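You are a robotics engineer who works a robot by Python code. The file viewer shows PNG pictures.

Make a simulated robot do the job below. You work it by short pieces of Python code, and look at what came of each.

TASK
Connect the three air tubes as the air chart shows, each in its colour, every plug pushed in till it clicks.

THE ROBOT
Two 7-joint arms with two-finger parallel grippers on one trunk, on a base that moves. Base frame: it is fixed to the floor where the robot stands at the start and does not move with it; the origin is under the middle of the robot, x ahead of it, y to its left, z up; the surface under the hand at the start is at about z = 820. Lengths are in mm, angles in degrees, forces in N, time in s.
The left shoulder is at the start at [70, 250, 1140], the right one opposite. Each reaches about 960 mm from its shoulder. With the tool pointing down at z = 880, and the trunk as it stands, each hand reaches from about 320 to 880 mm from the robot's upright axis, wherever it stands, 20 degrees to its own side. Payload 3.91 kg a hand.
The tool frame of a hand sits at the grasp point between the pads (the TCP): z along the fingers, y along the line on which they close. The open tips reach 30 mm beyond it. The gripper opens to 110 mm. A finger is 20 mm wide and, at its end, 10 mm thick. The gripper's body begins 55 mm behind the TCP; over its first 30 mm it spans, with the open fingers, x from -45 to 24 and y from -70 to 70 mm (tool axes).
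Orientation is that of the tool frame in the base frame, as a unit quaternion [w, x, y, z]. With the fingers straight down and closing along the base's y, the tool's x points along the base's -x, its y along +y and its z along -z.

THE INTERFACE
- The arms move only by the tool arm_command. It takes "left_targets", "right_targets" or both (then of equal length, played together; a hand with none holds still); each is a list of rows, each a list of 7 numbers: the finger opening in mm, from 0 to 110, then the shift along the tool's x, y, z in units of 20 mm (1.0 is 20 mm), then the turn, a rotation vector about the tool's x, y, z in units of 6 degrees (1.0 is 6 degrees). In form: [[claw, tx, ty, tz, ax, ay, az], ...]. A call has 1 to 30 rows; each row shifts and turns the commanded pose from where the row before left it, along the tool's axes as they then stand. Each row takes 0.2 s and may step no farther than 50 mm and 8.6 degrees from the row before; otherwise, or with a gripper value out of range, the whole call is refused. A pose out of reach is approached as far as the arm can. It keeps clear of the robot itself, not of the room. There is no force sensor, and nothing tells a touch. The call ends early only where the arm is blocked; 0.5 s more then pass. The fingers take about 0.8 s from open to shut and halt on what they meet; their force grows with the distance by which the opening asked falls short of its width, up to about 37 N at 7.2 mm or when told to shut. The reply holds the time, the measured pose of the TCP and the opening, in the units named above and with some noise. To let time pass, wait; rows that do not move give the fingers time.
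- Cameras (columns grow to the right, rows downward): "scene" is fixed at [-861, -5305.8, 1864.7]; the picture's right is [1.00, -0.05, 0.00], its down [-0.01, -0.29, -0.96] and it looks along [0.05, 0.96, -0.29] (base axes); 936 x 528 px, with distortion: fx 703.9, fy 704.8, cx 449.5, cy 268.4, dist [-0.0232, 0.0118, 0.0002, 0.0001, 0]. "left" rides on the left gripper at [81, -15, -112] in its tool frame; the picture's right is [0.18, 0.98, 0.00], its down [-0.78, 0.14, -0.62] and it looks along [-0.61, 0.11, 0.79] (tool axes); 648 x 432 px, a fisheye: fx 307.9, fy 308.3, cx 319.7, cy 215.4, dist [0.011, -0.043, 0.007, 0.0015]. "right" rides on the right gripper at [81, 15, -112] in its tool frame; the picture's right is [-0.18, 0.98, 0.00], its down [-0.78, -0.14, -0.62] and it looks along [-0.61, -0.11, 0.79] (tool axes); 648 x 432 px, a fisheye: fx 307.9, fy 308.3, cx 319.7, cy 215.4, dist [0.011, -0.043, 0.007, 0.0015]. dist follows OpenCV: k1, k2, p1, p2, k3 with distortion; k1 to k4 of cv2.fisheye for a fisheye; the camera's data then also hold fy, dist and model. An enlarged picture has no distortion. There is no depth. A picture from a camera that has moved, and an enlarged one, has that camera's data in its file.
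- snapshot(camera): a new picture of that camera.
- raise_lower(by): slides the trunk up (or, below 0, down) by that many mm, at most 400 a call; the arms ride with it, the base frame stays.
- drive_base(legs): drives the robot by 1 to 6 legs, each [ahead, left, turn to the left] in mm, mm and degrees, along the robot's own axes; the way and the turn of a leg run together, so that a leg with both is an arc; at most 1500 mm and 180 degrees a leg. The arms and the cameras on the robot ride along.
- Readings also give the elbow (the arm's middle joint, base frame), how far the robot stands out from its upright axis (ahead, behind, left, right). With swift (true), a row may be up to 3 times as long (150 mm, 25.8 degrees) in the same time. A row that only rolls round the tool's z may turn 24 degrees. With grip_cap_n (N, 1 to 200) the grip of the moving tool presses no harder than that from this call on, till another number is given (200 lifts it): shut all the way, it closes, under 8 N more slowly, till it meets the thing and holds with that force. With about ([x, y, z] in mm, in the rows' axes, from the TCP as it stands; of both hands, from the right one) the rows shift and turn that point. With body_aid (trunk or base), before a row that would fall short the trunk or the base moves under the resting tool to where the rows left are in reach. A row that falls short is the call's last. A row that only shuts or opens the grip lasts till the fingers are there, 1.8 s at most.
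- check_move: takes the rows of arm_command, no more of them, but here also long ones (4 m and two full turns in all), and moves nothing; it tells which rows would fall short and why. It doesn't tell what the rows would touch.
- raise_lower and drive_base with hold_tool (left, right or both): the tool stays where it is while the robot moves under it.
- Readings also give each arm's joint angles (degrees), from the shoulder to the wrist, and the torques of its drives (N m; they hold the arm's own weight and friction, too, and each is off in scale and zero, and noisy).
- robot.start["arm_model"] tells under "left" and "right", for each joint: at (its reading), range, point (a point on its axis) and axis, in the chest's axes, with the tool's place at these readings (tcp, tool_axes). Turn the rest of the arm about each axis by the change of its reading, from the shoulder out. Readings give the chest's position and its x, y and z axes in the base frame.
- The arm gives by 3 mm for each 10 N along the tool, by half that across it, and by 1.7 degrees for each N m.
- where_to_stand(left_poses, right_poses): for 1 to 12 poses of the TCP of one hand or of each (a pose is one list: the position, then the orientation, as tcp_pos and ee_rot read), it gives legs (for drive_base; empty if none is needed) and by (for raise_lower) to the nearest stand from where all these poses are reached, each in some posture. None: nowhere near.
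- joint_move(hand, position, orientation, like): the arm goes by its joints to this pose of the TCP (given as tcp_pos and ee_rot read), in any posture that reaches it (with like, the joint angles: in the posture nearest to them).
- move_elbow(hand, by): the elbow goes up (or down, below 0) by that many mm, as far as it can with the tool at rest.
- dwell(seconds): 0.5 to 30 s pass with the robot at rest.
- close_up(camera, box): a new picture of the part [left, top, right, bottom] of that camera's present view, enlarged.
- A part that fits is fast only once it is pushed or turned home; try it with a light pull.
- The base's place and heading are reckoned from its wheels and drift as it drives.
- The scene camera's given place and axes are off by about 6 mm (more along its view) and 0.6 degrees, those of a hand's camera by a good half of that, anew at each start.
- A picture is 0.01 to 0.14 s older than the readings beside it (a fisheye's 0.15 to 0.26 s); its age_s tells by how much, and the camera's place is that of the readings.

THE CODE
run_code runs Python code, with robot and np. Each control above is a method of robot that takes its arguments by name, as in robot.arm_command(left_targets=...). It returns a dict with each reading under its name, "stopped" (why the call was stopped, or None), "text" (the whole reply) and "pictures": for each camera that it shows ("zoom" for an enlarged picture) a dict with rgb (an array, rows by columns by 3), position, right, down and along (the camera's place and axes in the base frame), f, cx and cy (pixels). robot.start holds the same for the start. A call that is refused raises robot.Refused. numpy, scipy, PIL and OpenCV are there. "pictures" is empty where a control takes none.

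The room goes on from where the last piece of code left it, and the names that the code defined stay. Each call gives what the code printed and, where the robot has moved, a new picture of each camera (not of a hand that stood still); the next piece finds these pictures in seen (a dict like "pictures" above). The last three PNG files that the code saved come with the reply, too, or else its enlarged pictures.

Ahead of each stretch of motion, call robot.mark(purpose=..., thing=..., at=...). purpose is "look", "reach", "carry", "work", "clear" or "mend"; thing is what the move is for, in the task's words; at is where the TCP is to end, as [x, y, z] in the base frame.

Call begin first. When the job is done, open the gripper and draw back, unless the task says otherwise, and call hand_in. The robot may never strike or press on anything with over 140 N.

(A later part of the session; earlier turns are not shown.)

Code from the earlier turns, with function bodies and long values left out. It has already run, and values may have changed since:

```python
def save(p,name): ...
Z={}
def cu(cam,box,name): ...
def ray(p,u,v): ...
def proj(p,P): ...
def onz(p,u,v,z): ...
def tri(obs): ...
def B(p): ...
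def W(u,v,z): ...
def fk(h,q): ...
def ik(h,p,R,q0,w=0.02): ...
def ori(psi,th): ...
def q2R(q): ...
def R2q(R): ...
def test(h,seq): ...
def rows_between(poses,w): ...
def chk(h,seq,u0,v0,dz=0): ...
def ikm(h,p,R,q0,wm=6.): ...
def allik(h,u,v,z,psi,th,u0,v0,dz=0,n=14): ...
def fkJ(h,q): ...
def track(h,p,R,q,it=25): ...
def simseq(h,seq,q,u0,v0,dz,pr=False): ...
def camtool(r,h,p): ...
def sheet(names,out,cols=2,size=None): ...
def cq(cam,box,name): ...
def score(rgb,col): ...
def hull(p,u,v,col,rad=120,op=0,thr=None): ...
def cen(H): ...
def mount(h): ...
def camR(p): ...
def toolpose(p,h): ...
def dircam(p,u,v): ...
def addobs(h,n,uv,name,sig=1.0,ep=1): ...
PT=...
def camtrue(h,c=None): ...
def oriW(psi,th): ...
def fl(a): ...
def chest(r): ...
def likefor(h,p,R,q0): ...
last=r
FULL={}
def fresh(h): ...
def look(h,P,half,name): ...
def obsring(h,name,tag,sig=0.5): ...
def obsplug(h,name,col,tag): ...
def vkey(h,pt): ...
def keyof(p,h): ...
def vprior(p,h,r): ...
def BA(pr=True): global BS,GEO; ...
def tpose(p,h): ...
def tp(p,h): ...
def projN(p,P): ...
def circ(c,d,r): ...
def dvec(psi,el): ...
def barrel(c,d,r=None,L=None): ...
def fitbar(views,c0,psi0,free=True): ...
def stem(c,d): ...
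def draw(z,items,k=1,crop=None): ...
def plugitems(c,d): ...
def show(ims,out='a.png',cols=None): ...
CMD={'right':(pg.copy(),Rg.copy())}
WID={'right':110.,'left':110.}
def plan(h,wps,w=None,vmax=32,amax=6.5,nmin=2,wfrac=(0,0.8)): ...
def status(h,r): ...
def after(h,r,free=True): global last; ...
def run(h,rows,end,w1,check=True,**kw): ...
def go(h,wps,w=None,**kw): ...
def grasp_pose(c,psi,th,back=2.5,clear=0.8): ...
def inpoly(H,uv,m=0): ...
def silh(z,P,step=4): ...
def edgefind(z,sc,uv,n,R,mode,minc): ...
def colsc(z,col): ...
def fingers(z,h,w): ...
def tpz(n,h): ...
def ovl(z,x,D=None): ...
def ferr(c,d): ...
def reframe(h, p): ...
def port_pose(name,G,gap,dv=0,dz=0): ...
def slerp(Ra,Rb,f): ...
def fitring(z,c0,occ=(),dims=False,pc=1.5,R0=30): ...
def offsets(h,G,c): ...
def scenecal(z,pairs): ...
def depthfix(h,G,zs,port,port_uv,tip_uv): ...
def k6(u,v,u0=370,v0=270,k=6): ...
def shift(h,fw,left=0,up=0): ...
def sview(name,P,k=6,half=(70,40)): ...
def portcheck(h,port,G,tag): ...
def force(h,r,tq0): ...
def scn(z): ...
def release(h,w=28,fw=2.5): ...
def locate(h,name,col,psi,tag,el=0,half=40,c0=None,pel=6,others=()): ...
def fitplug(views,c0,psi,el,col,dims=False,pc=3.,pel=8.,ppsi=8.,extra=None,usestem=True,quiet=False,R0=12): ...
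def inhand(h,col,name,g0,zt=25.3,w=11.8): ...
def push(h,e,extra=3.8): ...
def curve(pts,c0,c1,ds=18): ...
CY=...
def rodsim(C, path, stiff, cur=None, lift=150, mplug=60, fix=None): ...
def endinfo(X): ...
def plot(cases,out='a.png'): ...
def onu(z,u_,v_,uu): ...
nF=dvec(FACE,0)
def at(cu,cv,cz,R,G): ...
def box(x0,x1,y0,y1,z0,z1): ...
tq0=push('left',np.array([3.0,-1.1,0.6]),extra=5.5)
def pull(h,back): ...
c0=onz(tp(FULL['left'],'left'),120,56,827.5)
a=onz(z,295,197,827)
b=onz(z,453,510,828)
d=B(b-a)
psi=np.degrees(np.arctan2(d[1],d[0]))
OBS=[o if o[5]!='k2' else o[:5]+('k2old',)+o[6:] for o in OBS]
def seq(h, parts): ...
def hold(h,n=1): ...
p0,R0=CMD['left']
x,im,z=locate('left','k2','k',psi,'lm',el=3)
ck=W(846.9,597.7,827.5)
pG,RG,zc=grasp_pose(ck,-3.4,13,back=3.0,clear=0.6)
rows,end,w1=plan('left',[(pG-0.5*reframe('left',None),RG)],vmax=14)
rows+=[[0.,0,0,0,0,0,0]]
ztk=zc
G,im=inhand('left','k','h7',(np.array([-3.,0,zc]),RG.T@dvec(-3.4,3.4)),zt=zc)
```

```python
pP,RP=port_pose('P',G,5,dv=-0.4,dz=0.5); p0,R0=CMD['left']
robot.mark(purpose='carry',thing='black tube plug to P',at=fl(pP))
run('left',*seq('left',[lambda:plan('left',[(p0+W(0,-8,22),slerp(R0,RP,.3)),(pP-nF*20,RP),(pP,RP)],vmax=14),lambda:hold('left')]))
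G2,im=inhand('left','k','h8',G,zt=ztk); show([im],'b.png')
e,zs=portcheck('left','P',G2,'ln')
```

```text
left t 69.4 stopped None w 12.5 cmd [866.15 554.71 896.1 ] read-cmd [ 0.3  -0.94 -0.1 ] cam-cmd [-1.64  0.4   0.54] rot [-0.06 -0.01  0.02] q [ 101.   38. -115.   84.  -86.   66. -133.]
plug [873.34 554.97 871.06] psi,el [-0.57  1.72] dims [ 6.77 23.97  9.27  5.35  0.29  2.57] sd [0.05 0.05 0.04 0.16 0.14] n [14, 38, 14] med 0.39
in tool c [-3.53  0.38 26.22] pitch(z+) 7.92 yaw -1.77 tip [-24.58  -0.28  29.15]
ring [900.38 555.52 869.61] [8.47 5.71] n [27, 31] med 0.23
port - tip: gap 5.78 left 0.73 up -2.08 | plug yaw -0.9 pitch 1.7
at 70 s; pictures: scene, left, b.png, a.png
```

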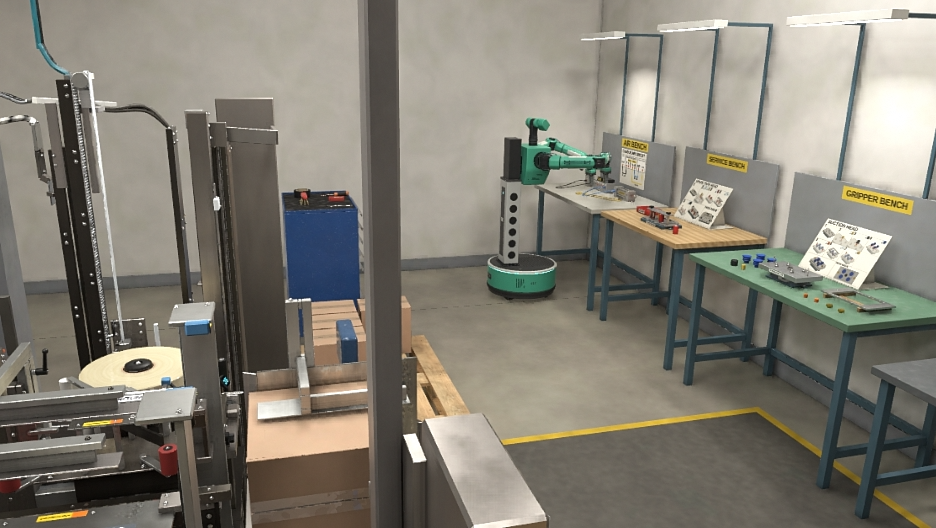

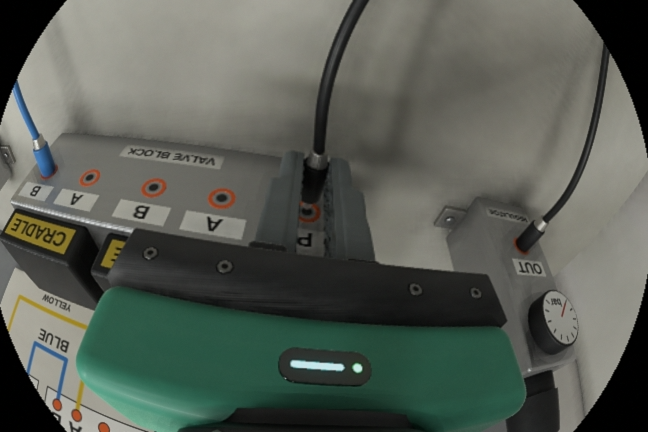

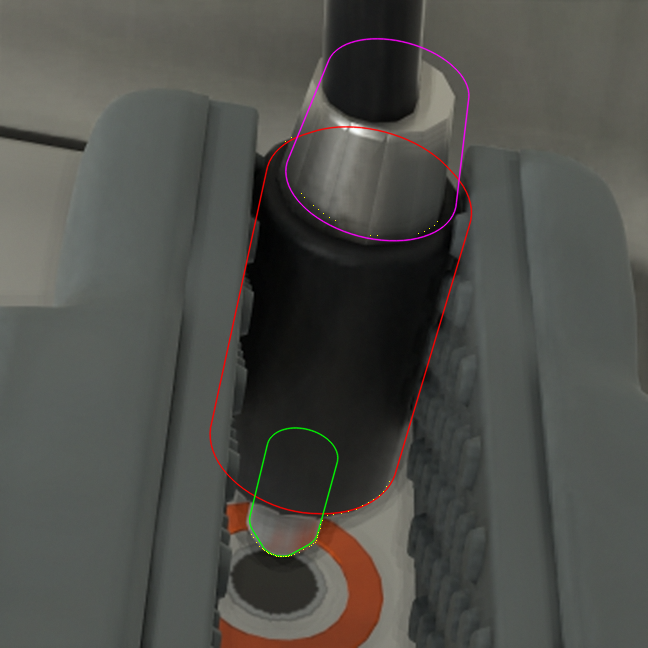

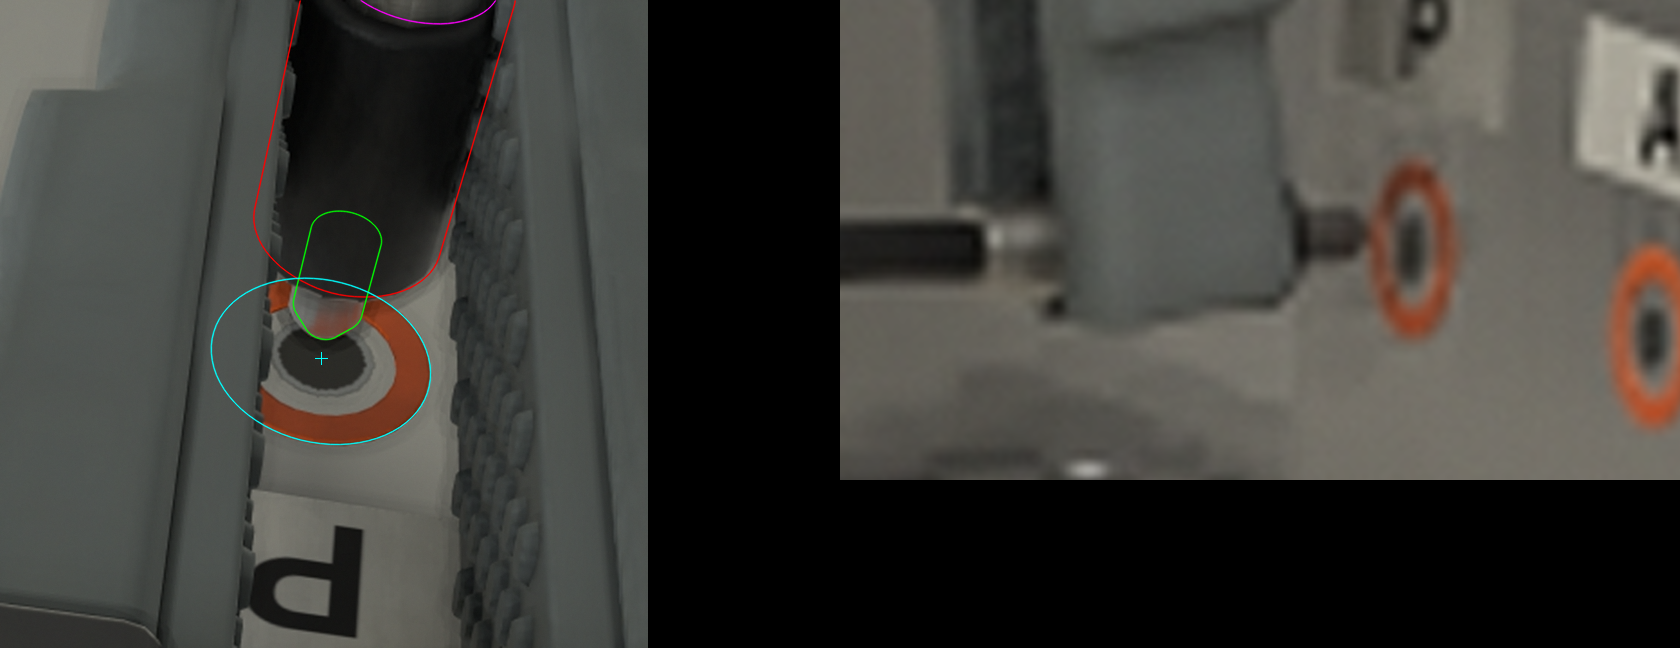

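```python
R=CMD['left'][1]
robot.mark(purpose='work',thing='black tube plug into P',at=fl(shift('left',5.6+9.3,.7,-2)))
run('left',*seq('left',[lambda:plan('left',[(shift('left',3.4,.7,-2.0),R)],vmax=3),lambda:hold('left')]))
Gm=(np.array([-3.8,0.,26.22]),(G[1]+G2[1])/2*np.array([1,.7,1]))
e,zs=portcheck('left','P',Gm,'lo')
```

```text
left t 70.3 stopped None w 12.5 cmd [869.54 555.42 894.1 ] read-cmd [ 0.01 -0.31 -0.  ] cam-cmd [-0.82  0.13 -0.29] rot [-0.02  0.08  0.01] q [ 100.   37. -115.   83.  -86.   66. -134.]
ring [900.45 556.13 869.88] [8.47 5.71] n [21, 20] med 0.21
port - tip: gap 1.94 left 0.52 up 0.84 | plug yaw -0.0 pitch 0.8
at 70 s; pictures: scene, left, a.png
```

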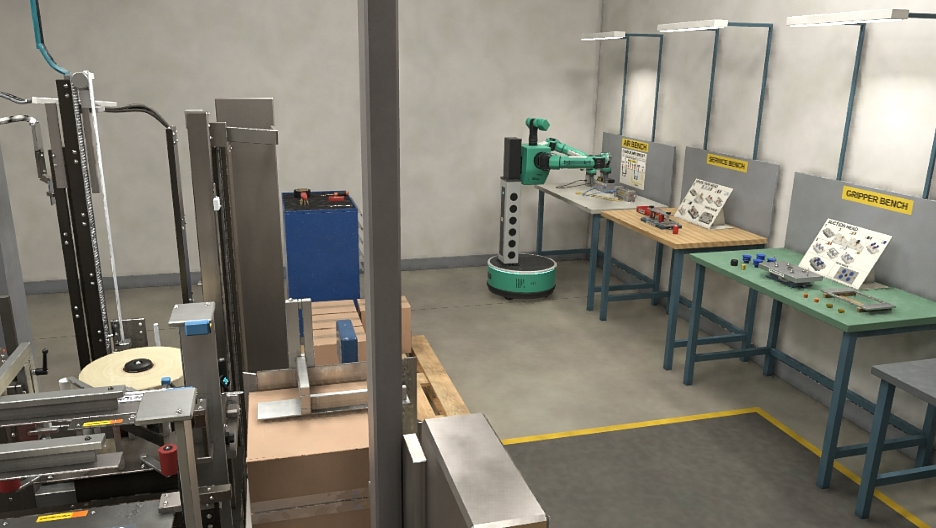

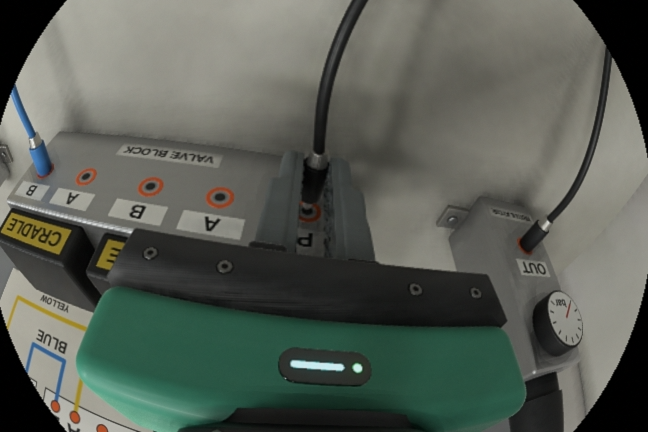

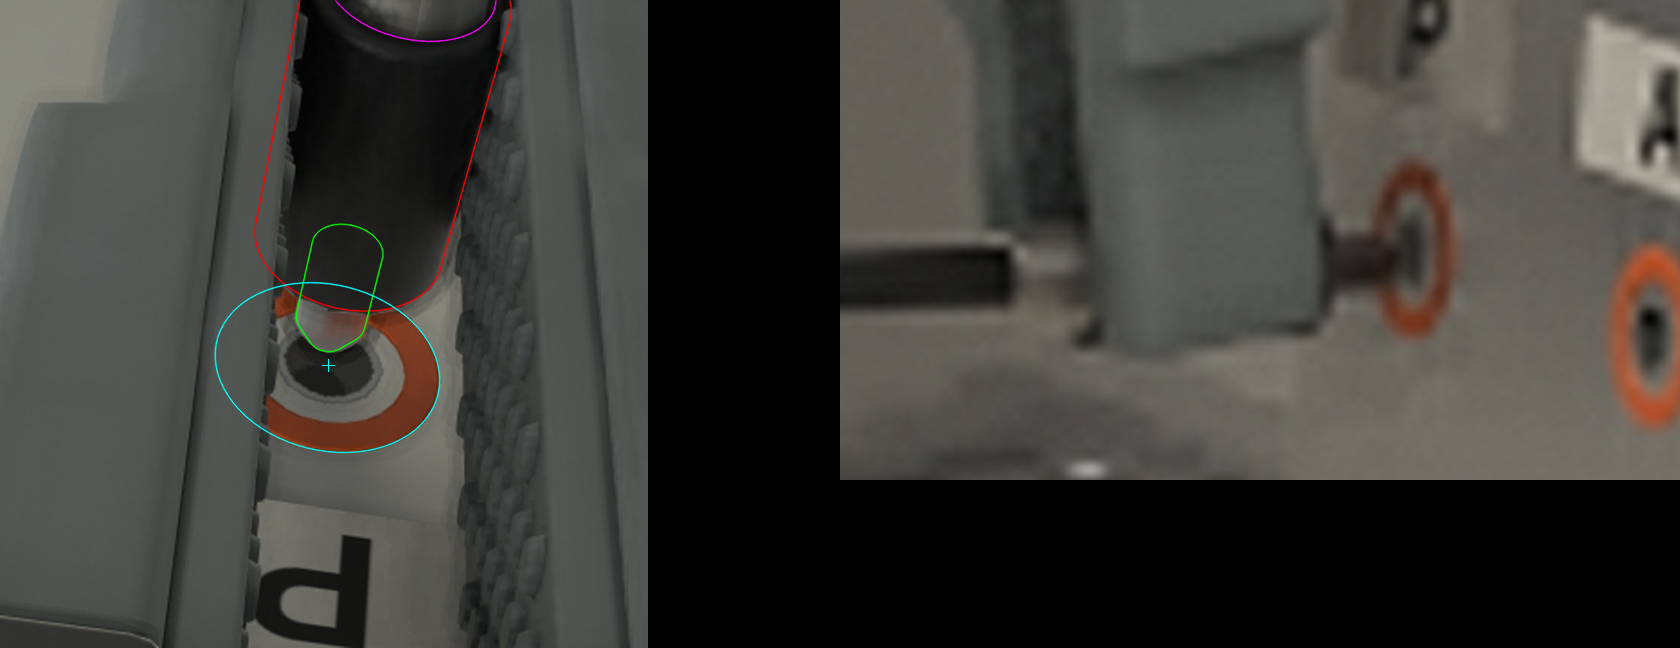

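```python
def push(h,e,extra=6.):
    R=CMD[h][1]; g=e[0]; tq=np.array(last[h+'_joint torques'])
    run(h,*seq(h,[lambda:plan(h,[(shift(h,g*0.55,e[1],e[2]),R),(shift(h,g+2,e[1],e[2]),R),(shift(h,g+9.3+extra,e[1],e[2]),R)],vmax=3.2),lambda:hold(h,2)]))
    force(h,last,tq); return tq
tq0=push('left',np.array([2.0,0.4,0.6]))
e,zs=portcheck('left','P',Gm,'lp')
```

```text
left t 72.5 stopped None w 12.5 cmd [886.84 555.91 894.7 ] read-cmd [-4.06  0.29  0.5 ] cam-cmd [-6.1   1.18  0.84] rot [0.05 1.01 0.13] q [  99.   35. -114.   78.  -85.   67. -137.]
force by hand (bench axes) [19.01 -0.8  -0.87]
ring [900.78 555.26 870.42] [8.47 5.71] n [0, 0] med 0.0
port - tip: gap -9.99 left -1.69 up 0.42 | plug yaw 0.1 pitch -0.1
at 73 s; pictures: scene, left, a.png
```

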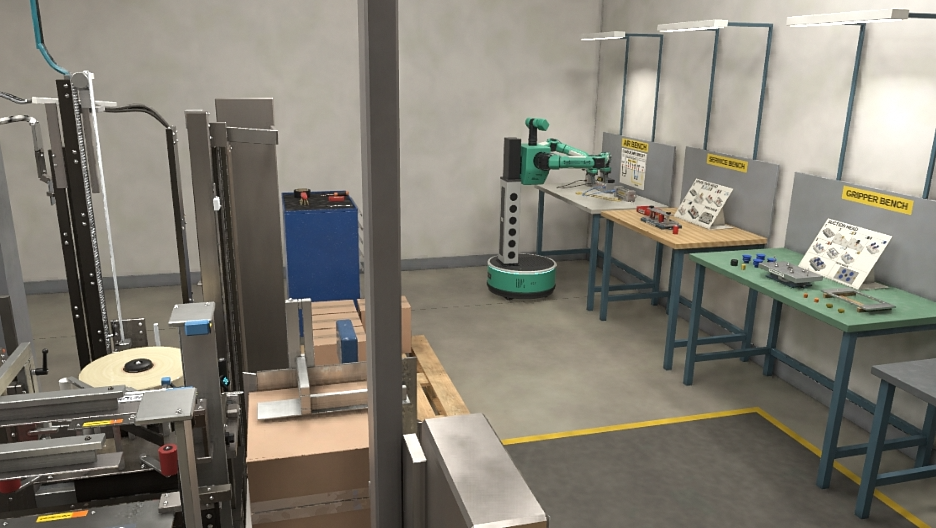

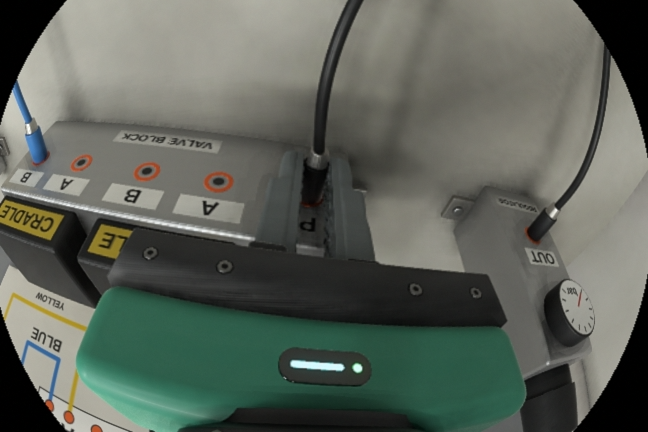

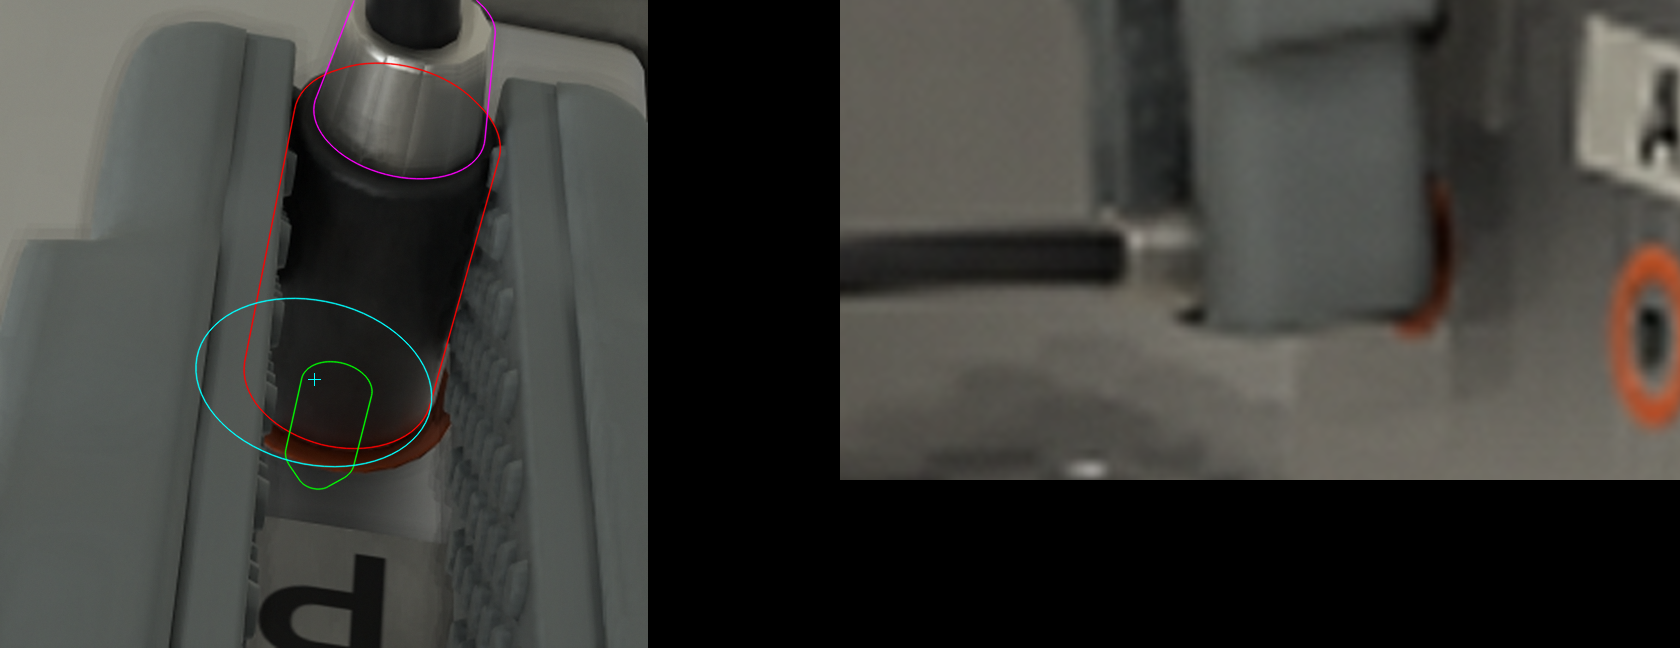

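```python
robot.mark(purpose='work',thing='black tube plug in P, light pull',at=fl(shift('left',-5.5)))
pull('left',8.6)
e,zs=portcheck('left','P',Gm,'lq')
cq('scene',[545,165,645,210],'sj'); save(Z['sj'],'b.png')
cases=[]
for st in(2.5e6,5e6):
    o=rodsim(CY[::-1],[(674,372,0),(730,425,-55),(820,405,-118),(890,402,-121)],st); print('y2->CA',st,[endinfo(x) for x in o[2:]]); cases.append(('y2->CA %g'%st,[(x,(170,170,170)) for x in o[:-1]]+[(o[-1],(200,160,0))]))
    X=o[-1][::-1].copy(); e_=X[1]-X[0]; psi1=np.degrees(np.arctan2(-e_[1],-e_[0])); e2=X[-1]-X[-2]
    thf=np.unwrap(np.arctan2(np.diff(X,axis=0)[:,1],np.diff(X,axis=0)[:,0]))[-1]
    for path in ([(X[0,0]-15,X[0,1],0),(570,260,-35),(600,90,-90),(760,-20,-psi1),(890,-25,-psi1)],):
        o2=rodsim(CY,path,st,cur=X,fix=(X[-1],thf)); cases.append(('y1->DOWN %g'%st,[(x,(170,170,170)) for x in o2[:-1]]+[(o2[-1],(200,160,0))]))
    o=rodsim(CY,[(620,380,0),(600,500,-40),(720,520,-100),(820,410,-118),(890,402,-120)],st)
    X=o[-1][::-1].copy(); e_=X[1]-X[0]; psi1=np.degrees(np.arctan2(-e_[1],-e_[0])); thf=np.unwrap(np.arctan2(np.diff(X,axis=0)[:,1],np.diff(X,axis=0)[:,0]))[-1]; print(endinfo(o[-1]))
    o2=rodsim(CY[::-1],[(X[0,0]-15,X[0,1],0),(570,260,-45),(600,90,-100),(760,-20,-psi1),(890,-25,-psi1)],st,cur=X,fix=(X[-1],thf)); cases.append(('y1->CA,y2->DOWN %g'%st,[(x,(170,170,170)) for x in o2[:-1]]+[(o2[-1],(200,160,0))]))
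plot(cases,'c.png')
```

```text
left t 73.8 stopped None w 12.5 cmd [878.24 555.87 894.7 ] read-cmd [ 3.3  -1.37 -0.8 ] cam-cmd [ 2.53  1.59 -1.54] rot [-0.06 -0.25  0.11] q [ 100.   36. -114.   81.  -86.   66. -135.]
force by hand (bench axes) [-7.56  0.35  1.08]
ring [900.78 555.26 870.42] [8.47 5.71] n [0, 0] med 0.0
port - tip: gap -9.93 left -1.00 up 1.62 | plug yaw 0.1 pitch 1.2
y2->CA 2500000.0 [(array([642., 342.]), 131, 'min u', 642), (array([641., 345.]), 130, 'min u', 641), (array([640., 347.]), 129, 'min u', 640)]
(array([675., 394.]), 151, 'min u', 664)
y2->CA 5000000.0 [(array([639., 351.]), 128, 'min u', 639), (array([636., 356.]), 126, 'min u', 636), (array([634., 359.]), 126, 'min u', 634)]
(array([697., 498.]), 113, 'min u', 643)
at 74 s; pictures: scene, a.png, b.png, c.png
```

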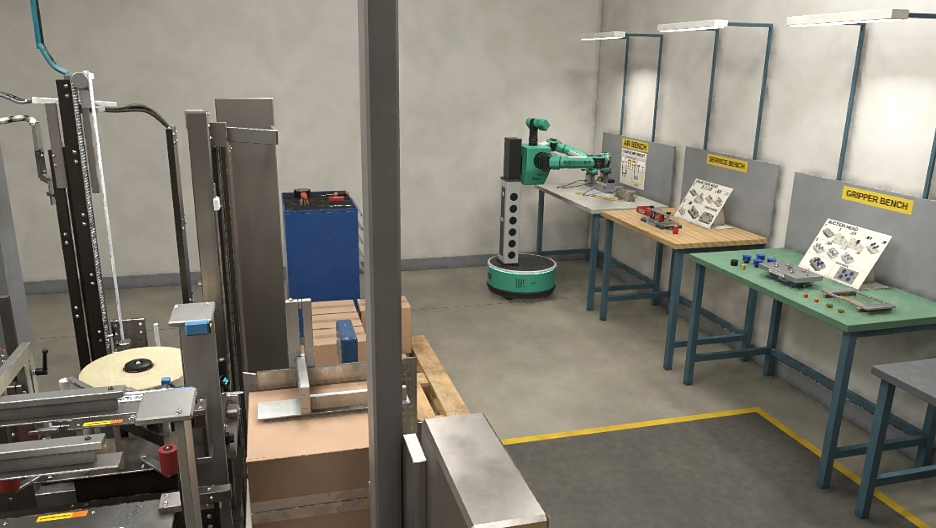

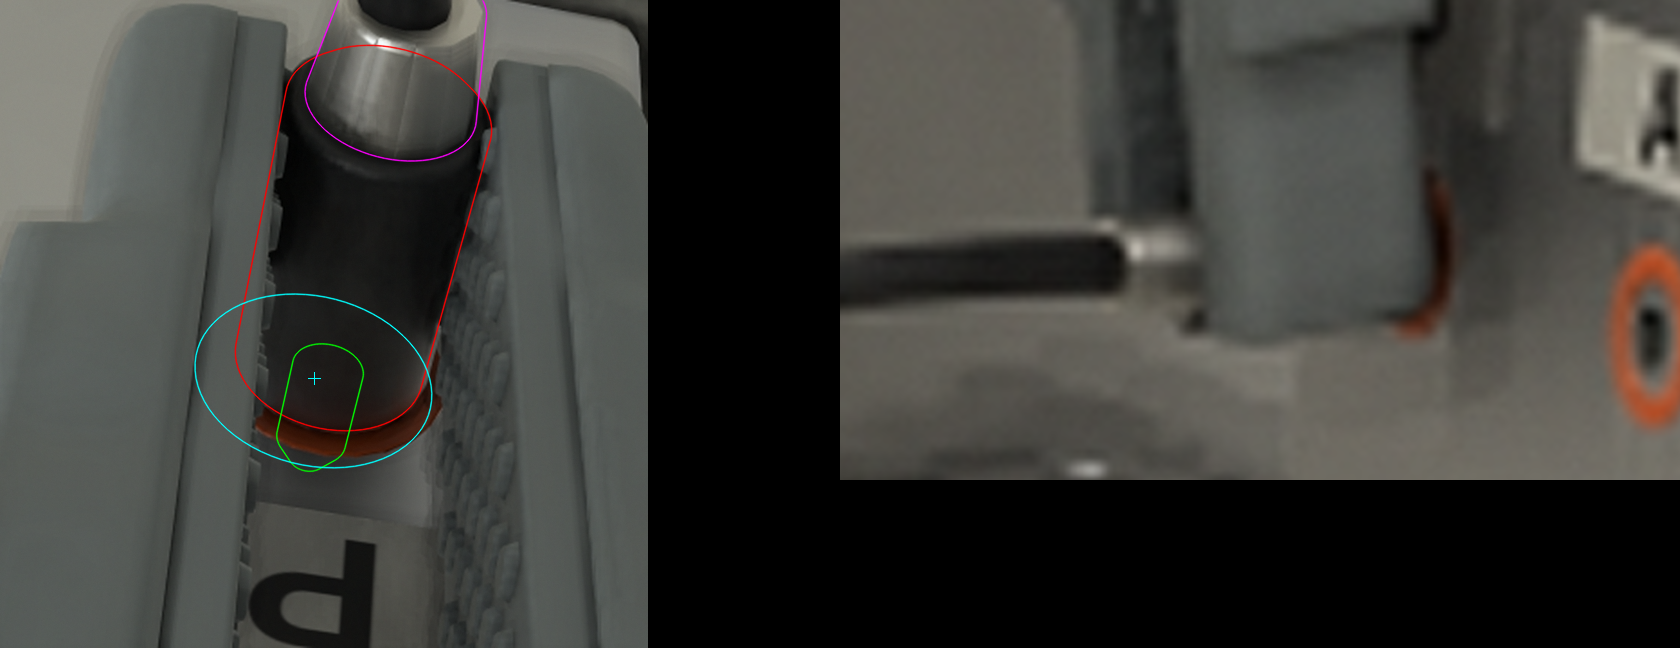

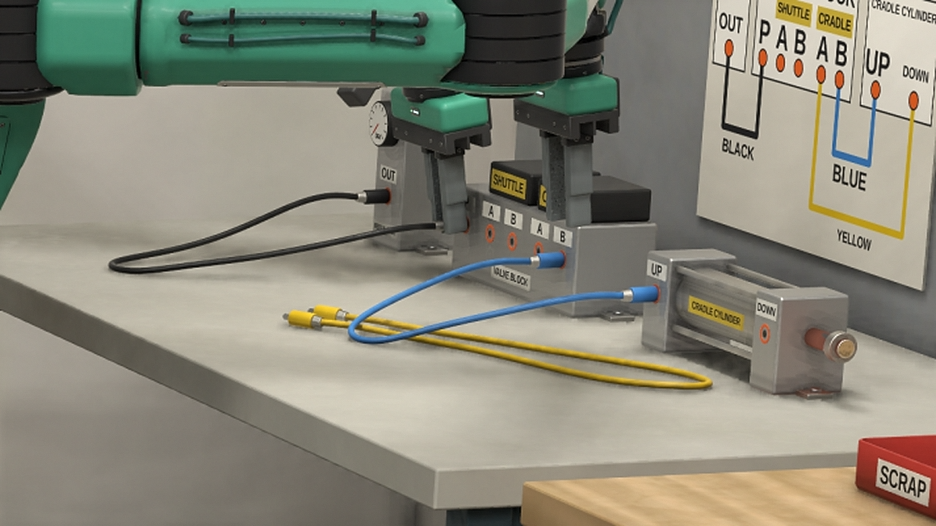

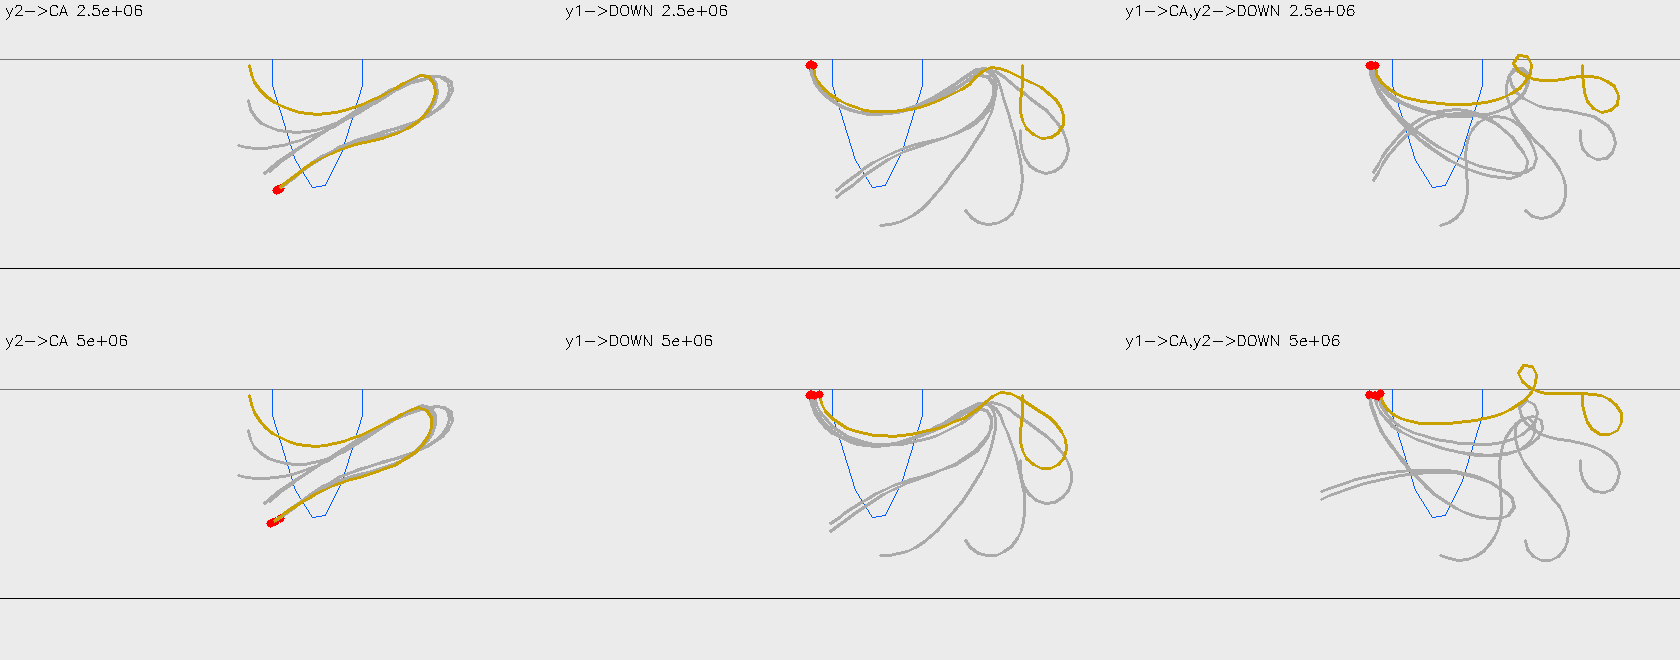

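```python
pG,RG,zc=grasp_pose(PT['y2'],121.5,10); p0,R0=CMD['left']
robot.mark(purpose='clear',thing='black tube plug in P',at=fl(p0+W(-10,0,30)))
run('left',*release('left',fw=2.8))
robot.mark(purpose='reach',thing='yellow tube plug',at=fl(pG)); p0,R0=CMD['left']
run('left',*seq('left',[lambda:plan('left',[(p0+W(-10,0,30),R0),(W(770,465,930),slerp(R0,RG,.5)),(pG-RG[:,2]*38,RG)],vmax=26,amax=7.3),lambda:hold('left')]))
x,im,z=locate('left','y2','y',121.5,'lr',el=0); show([im])
```

```text
left t 74.5 stopped None w 28.4 cmd [881.04 555.88 894.7 ] read-cmd [ 0.51 -0.26 -1.  ] cam-cmd [-0.42  0.37 -1.82] rot [0.03 0.05 0.12] q [ 100.   36. -114.   80.  -86.   66. -135.]
left t 79.4 stopped None w 28.4 cmd [684.49 349.55 889.8 ] read-cmd [0.61 1.11 0.5 ] cam-cmd [ 0.23 -1.1   0.51] rot [-0.2  -0.26  0.09] q [ 105.   16. -118.  100.  -76.   74.   19.]
plug [679.03 361.78 830.55] psi,el [121.82  -1.31] dims [ 6.77 23.97  9.27  5.35  0.29  2.57] sd [0.14 0.13 0.25 0.08 0.16] n [152, 50, 27] med 0.23
at 79 s; pictures: scene, left, a.png
```

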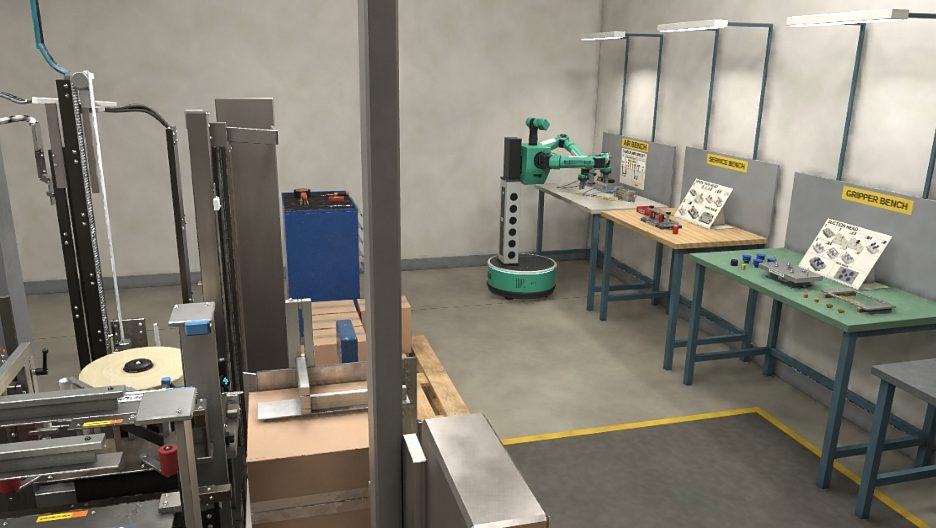

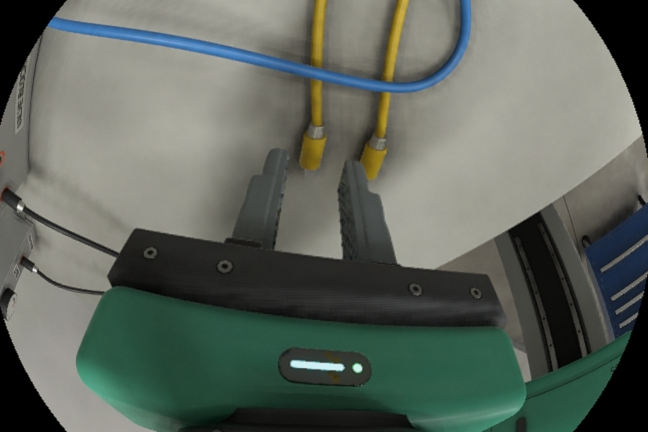

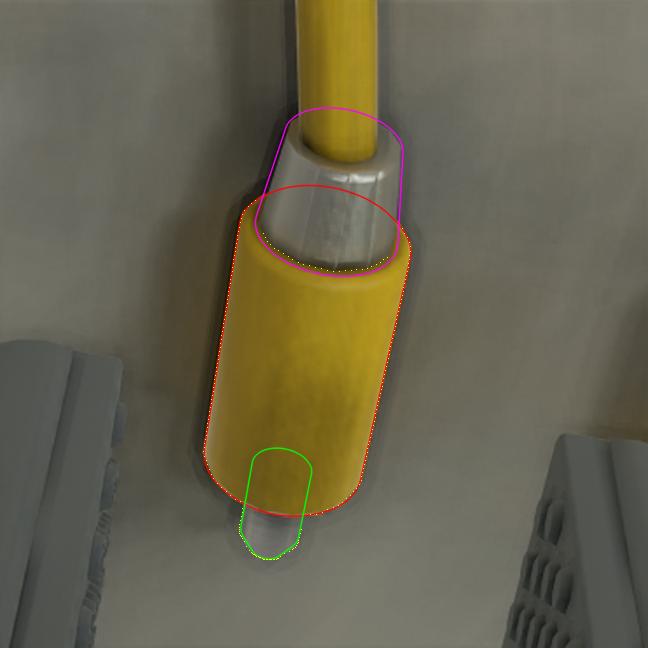

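```python
cy=onz(z,*projN(z,x[None,:3])[0],827.2); print(B(cy),B(PT['y2']),B(reframe('left',None)))
pG,RG,zc=grasp_pose(cy,121.8,9,back=3.0,clear=0.6); print(zc)
rows,end,w1=plan('left',[(pG-0.7*reframe('left',None),RG)],vmax=14); rows+=[[0.,0,0,0,0,0,0]]
run('left',rows,end,0.); ztk=zc
G,im=inhand('left','y','h9',(np.array([-3.,0,zc]),RG.T@dvec(121.8,-1)),zt=zc)
show([im])
```

```text
[677.58 363.72 827.2 ] [677.37 361.16 826.94] [0.42 0.01 0.5 ]
25.68046743175446
left t 81.2 stopped None w 12.5 cmd [680.97 357.79 851.74] read-cmd [ 0.18  1.14 -0.04] cam-cmd [1.71 0.81 0.17] rot [0.16 0.13 0.11] q [ 102.   17. -120.  101.  -79.   70.   20.]
plug [678.52 364.14 826.82] psi,el [121.56   0.07] dims [ 6.77 23.97  9.27  5.35  0.29  2.57] sd [0.04 0.04 0.04 0.11 0.11] n [16, 44, 27] med 0.27
in tool c [-2.3   0.03 25.68] pitch(z+) 9.1 yaw -0.38 tip [-23.3   -0.11  29.04]
at 81 s; pictures: scene, left, a.png
```

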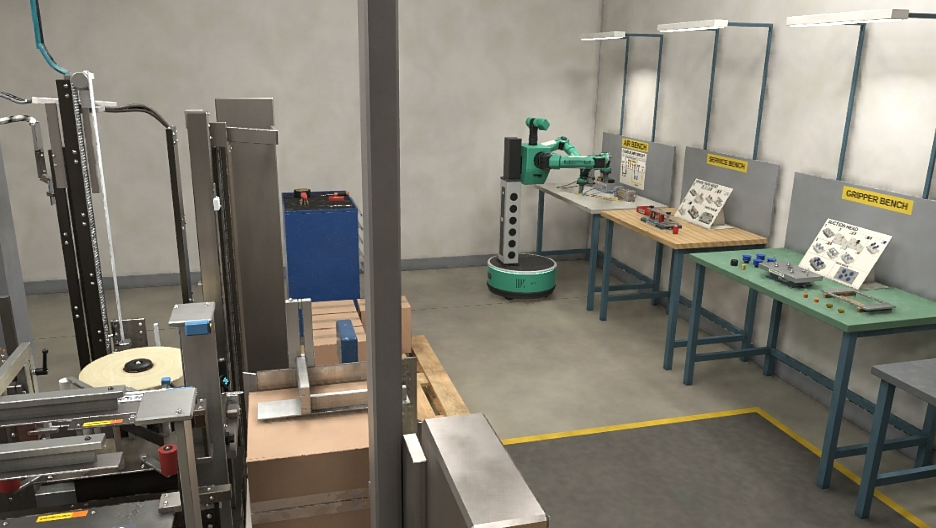

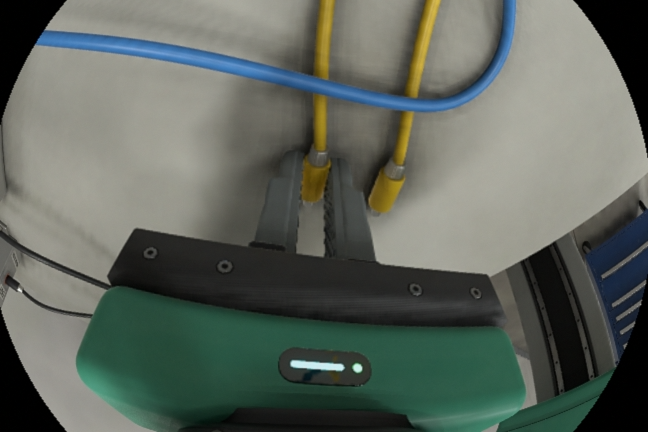

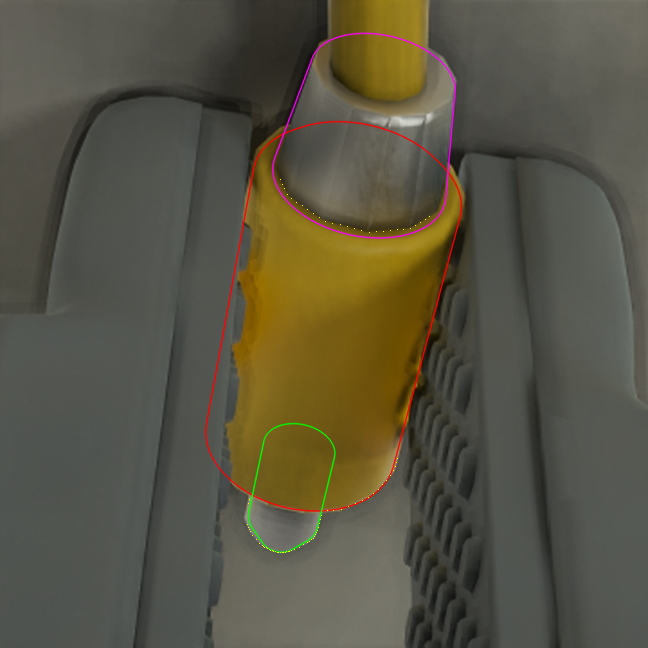

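```python
pP,RP=port_pose('CA',G,5,dv=0,dz=0); p0,R0=CMD['left']
robot.mark(purpose='carry',thing='yellow tube plug to CRADLE A',at=fl(pP))
run('left',*seq('left',[lambda:plan('left',[at(674,380,842,slerp(R0,RP,.05),G),at(728,425,860,slerp(R0,RP,.5),G),at(815,408,870,slerp(R0,RP,.97),G),(pP-nF*22,RP),(pP,RP)],vmax=22,amax=7.3),lambda:hold('left')]))
G2,im=inhand('left','y','h10',G,zt=ztk); show([im],'b.png')
e,zs=portcheck('left','CA',G2,'ls')
cq('scene',[555,170,645,210],'sk'); save(Z['sk'],'c.png')
```

```text
left t 86.1 stopped None w 12.5 cmd [868.79 402.66 895.44] read-cmd [0.35 1.86 0.56] cam-cmd [0.79 1.44 0.47] rot [-0.02 -0.35  0.22] q [ 100.   21. -114.   78.  -84.   67. -123.]
plug [875.8  404.41 871.  ] psi,el [1.13 0.39] dims [ 6.77 23.97  9.27  5.35  0.29  2.57] sd [0.05 0.03 0.04 0.12 0.11] n [16, 48, 27] med 0.33
in tool c [-2.26  0.01 25.67] pitch(z+) 9.06 yaw 0.23 tip [-23.26   0.1   29.02]
ring [901.38 404.22 870.22] [8.47 5.71] n [28, 11] med 0.13
port - tip: gap 4.31 left -0.64 up -0.92 | plug yaw 0.8 pitch 0.4
at 86 s; pictures: scene, left, b.png, a.png, c.png
```

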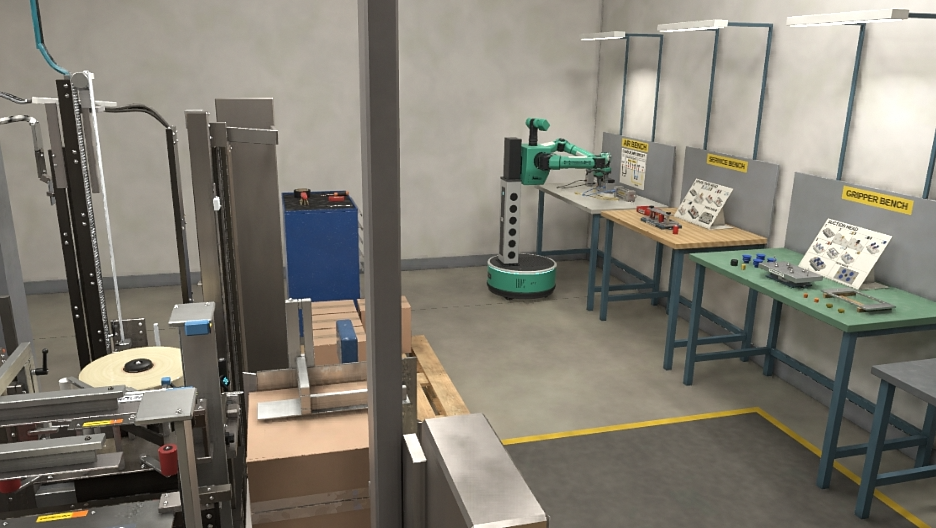

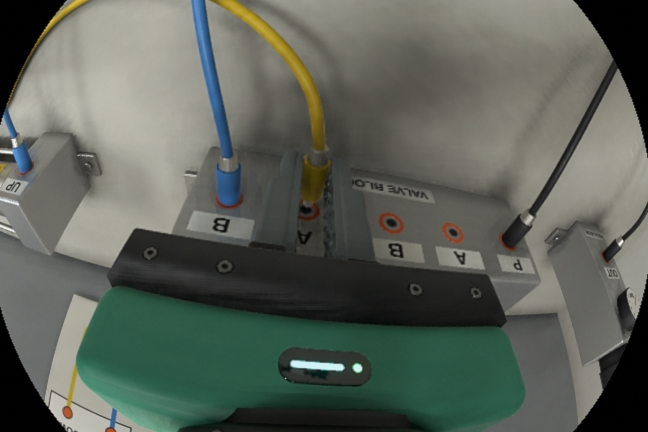

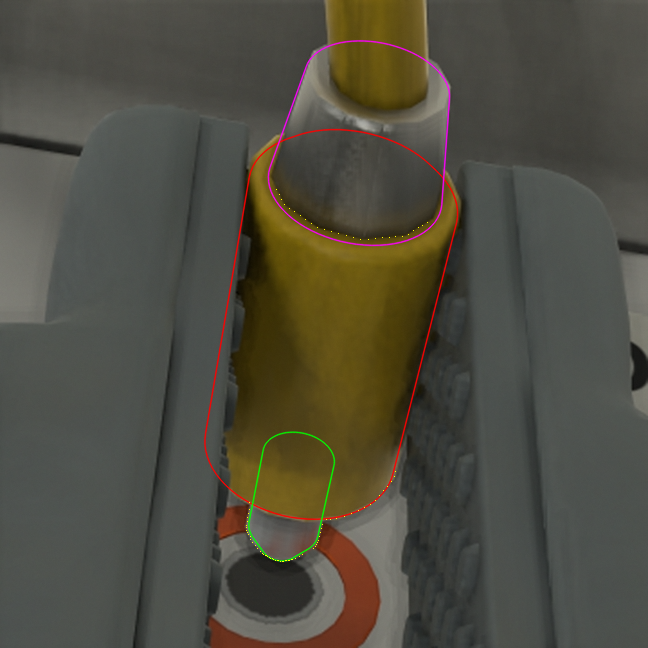

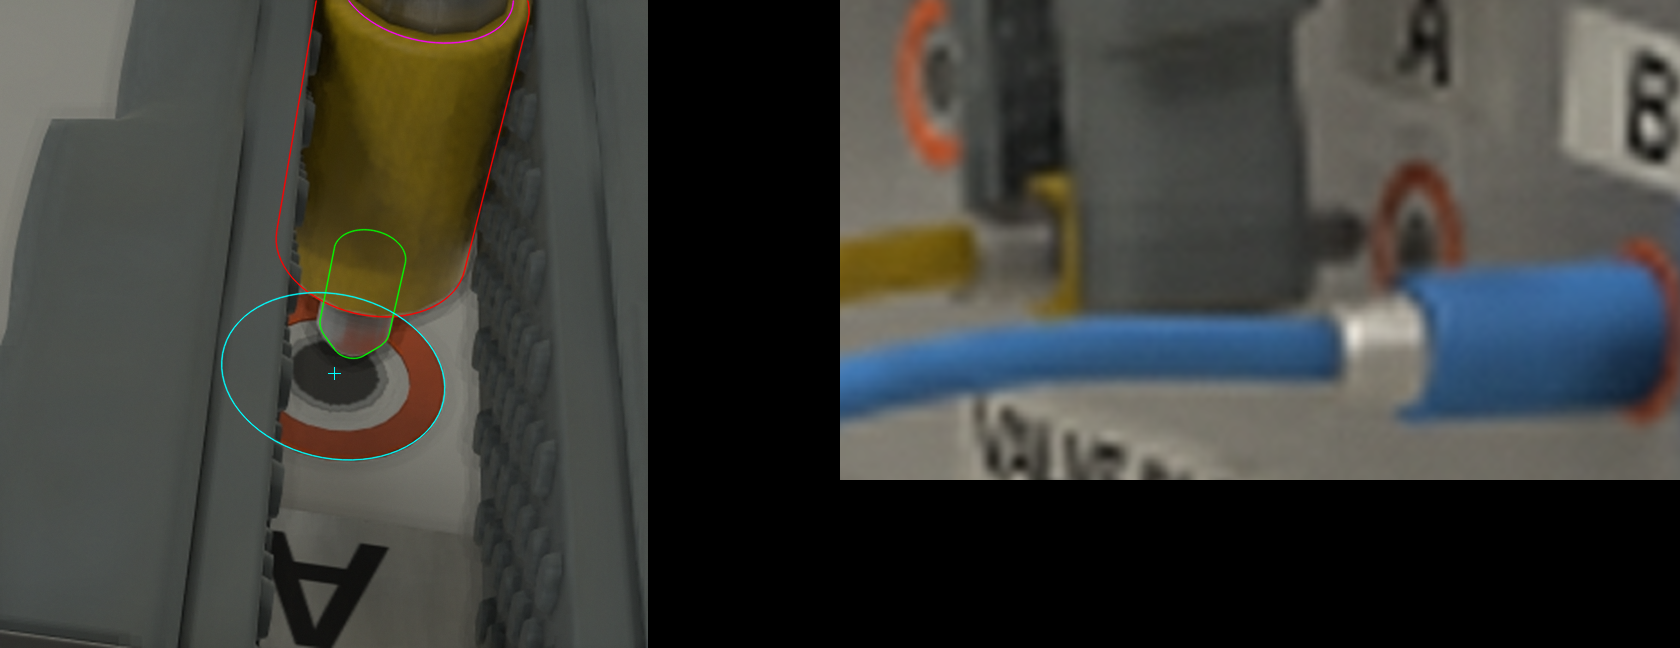

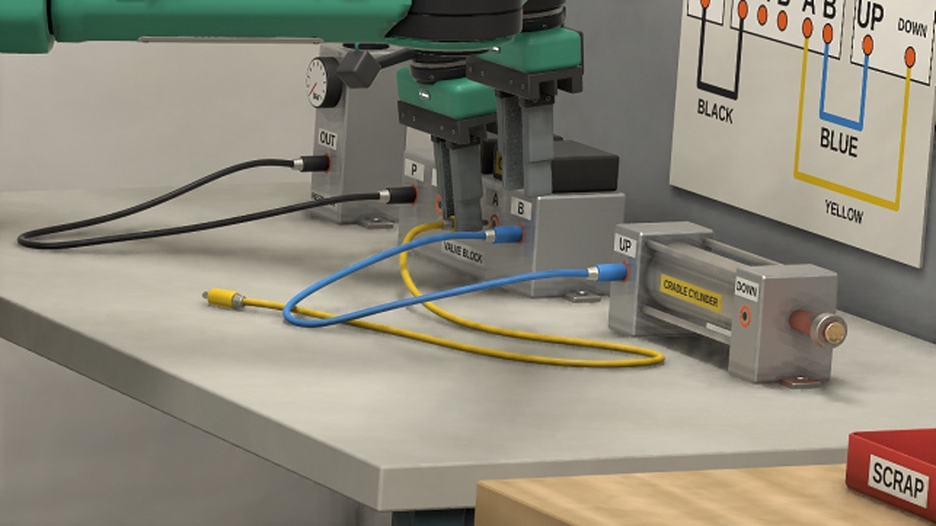

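```python
robot.mark(purpose='work',thing='yellow tube plug into CRADLE A',at=fl(shift('left',4.8+9.3,-.6,-1.1)))
tq0=push('left',np.array([4.8,-0.6,-1.1]))
e,zs=portcheck('left','CA',G2,'lt')
```

```text
left t 88.6 stopped None w 12.5 cmd [888.89 402.16 894.34] read-cmd [-4.78  0.78  0.26] cam-cmd [-3.91  2.88  0.31] rot [0.23 0.44 0.47] q [  99.   19. -114.   73.  -83.   68. -126.]
force by hand (bench axes) [12.69 -3.48  1.77]
ring [901.39 402.9  870.45] [8.47 5.71] n [0, 0] med 0.0
port - tip: gap -10.48 left -1.72 up 1.07 | plug yaw 1.0 pitch -0.5
at 89 s; pictures: scene, left, a.png
```

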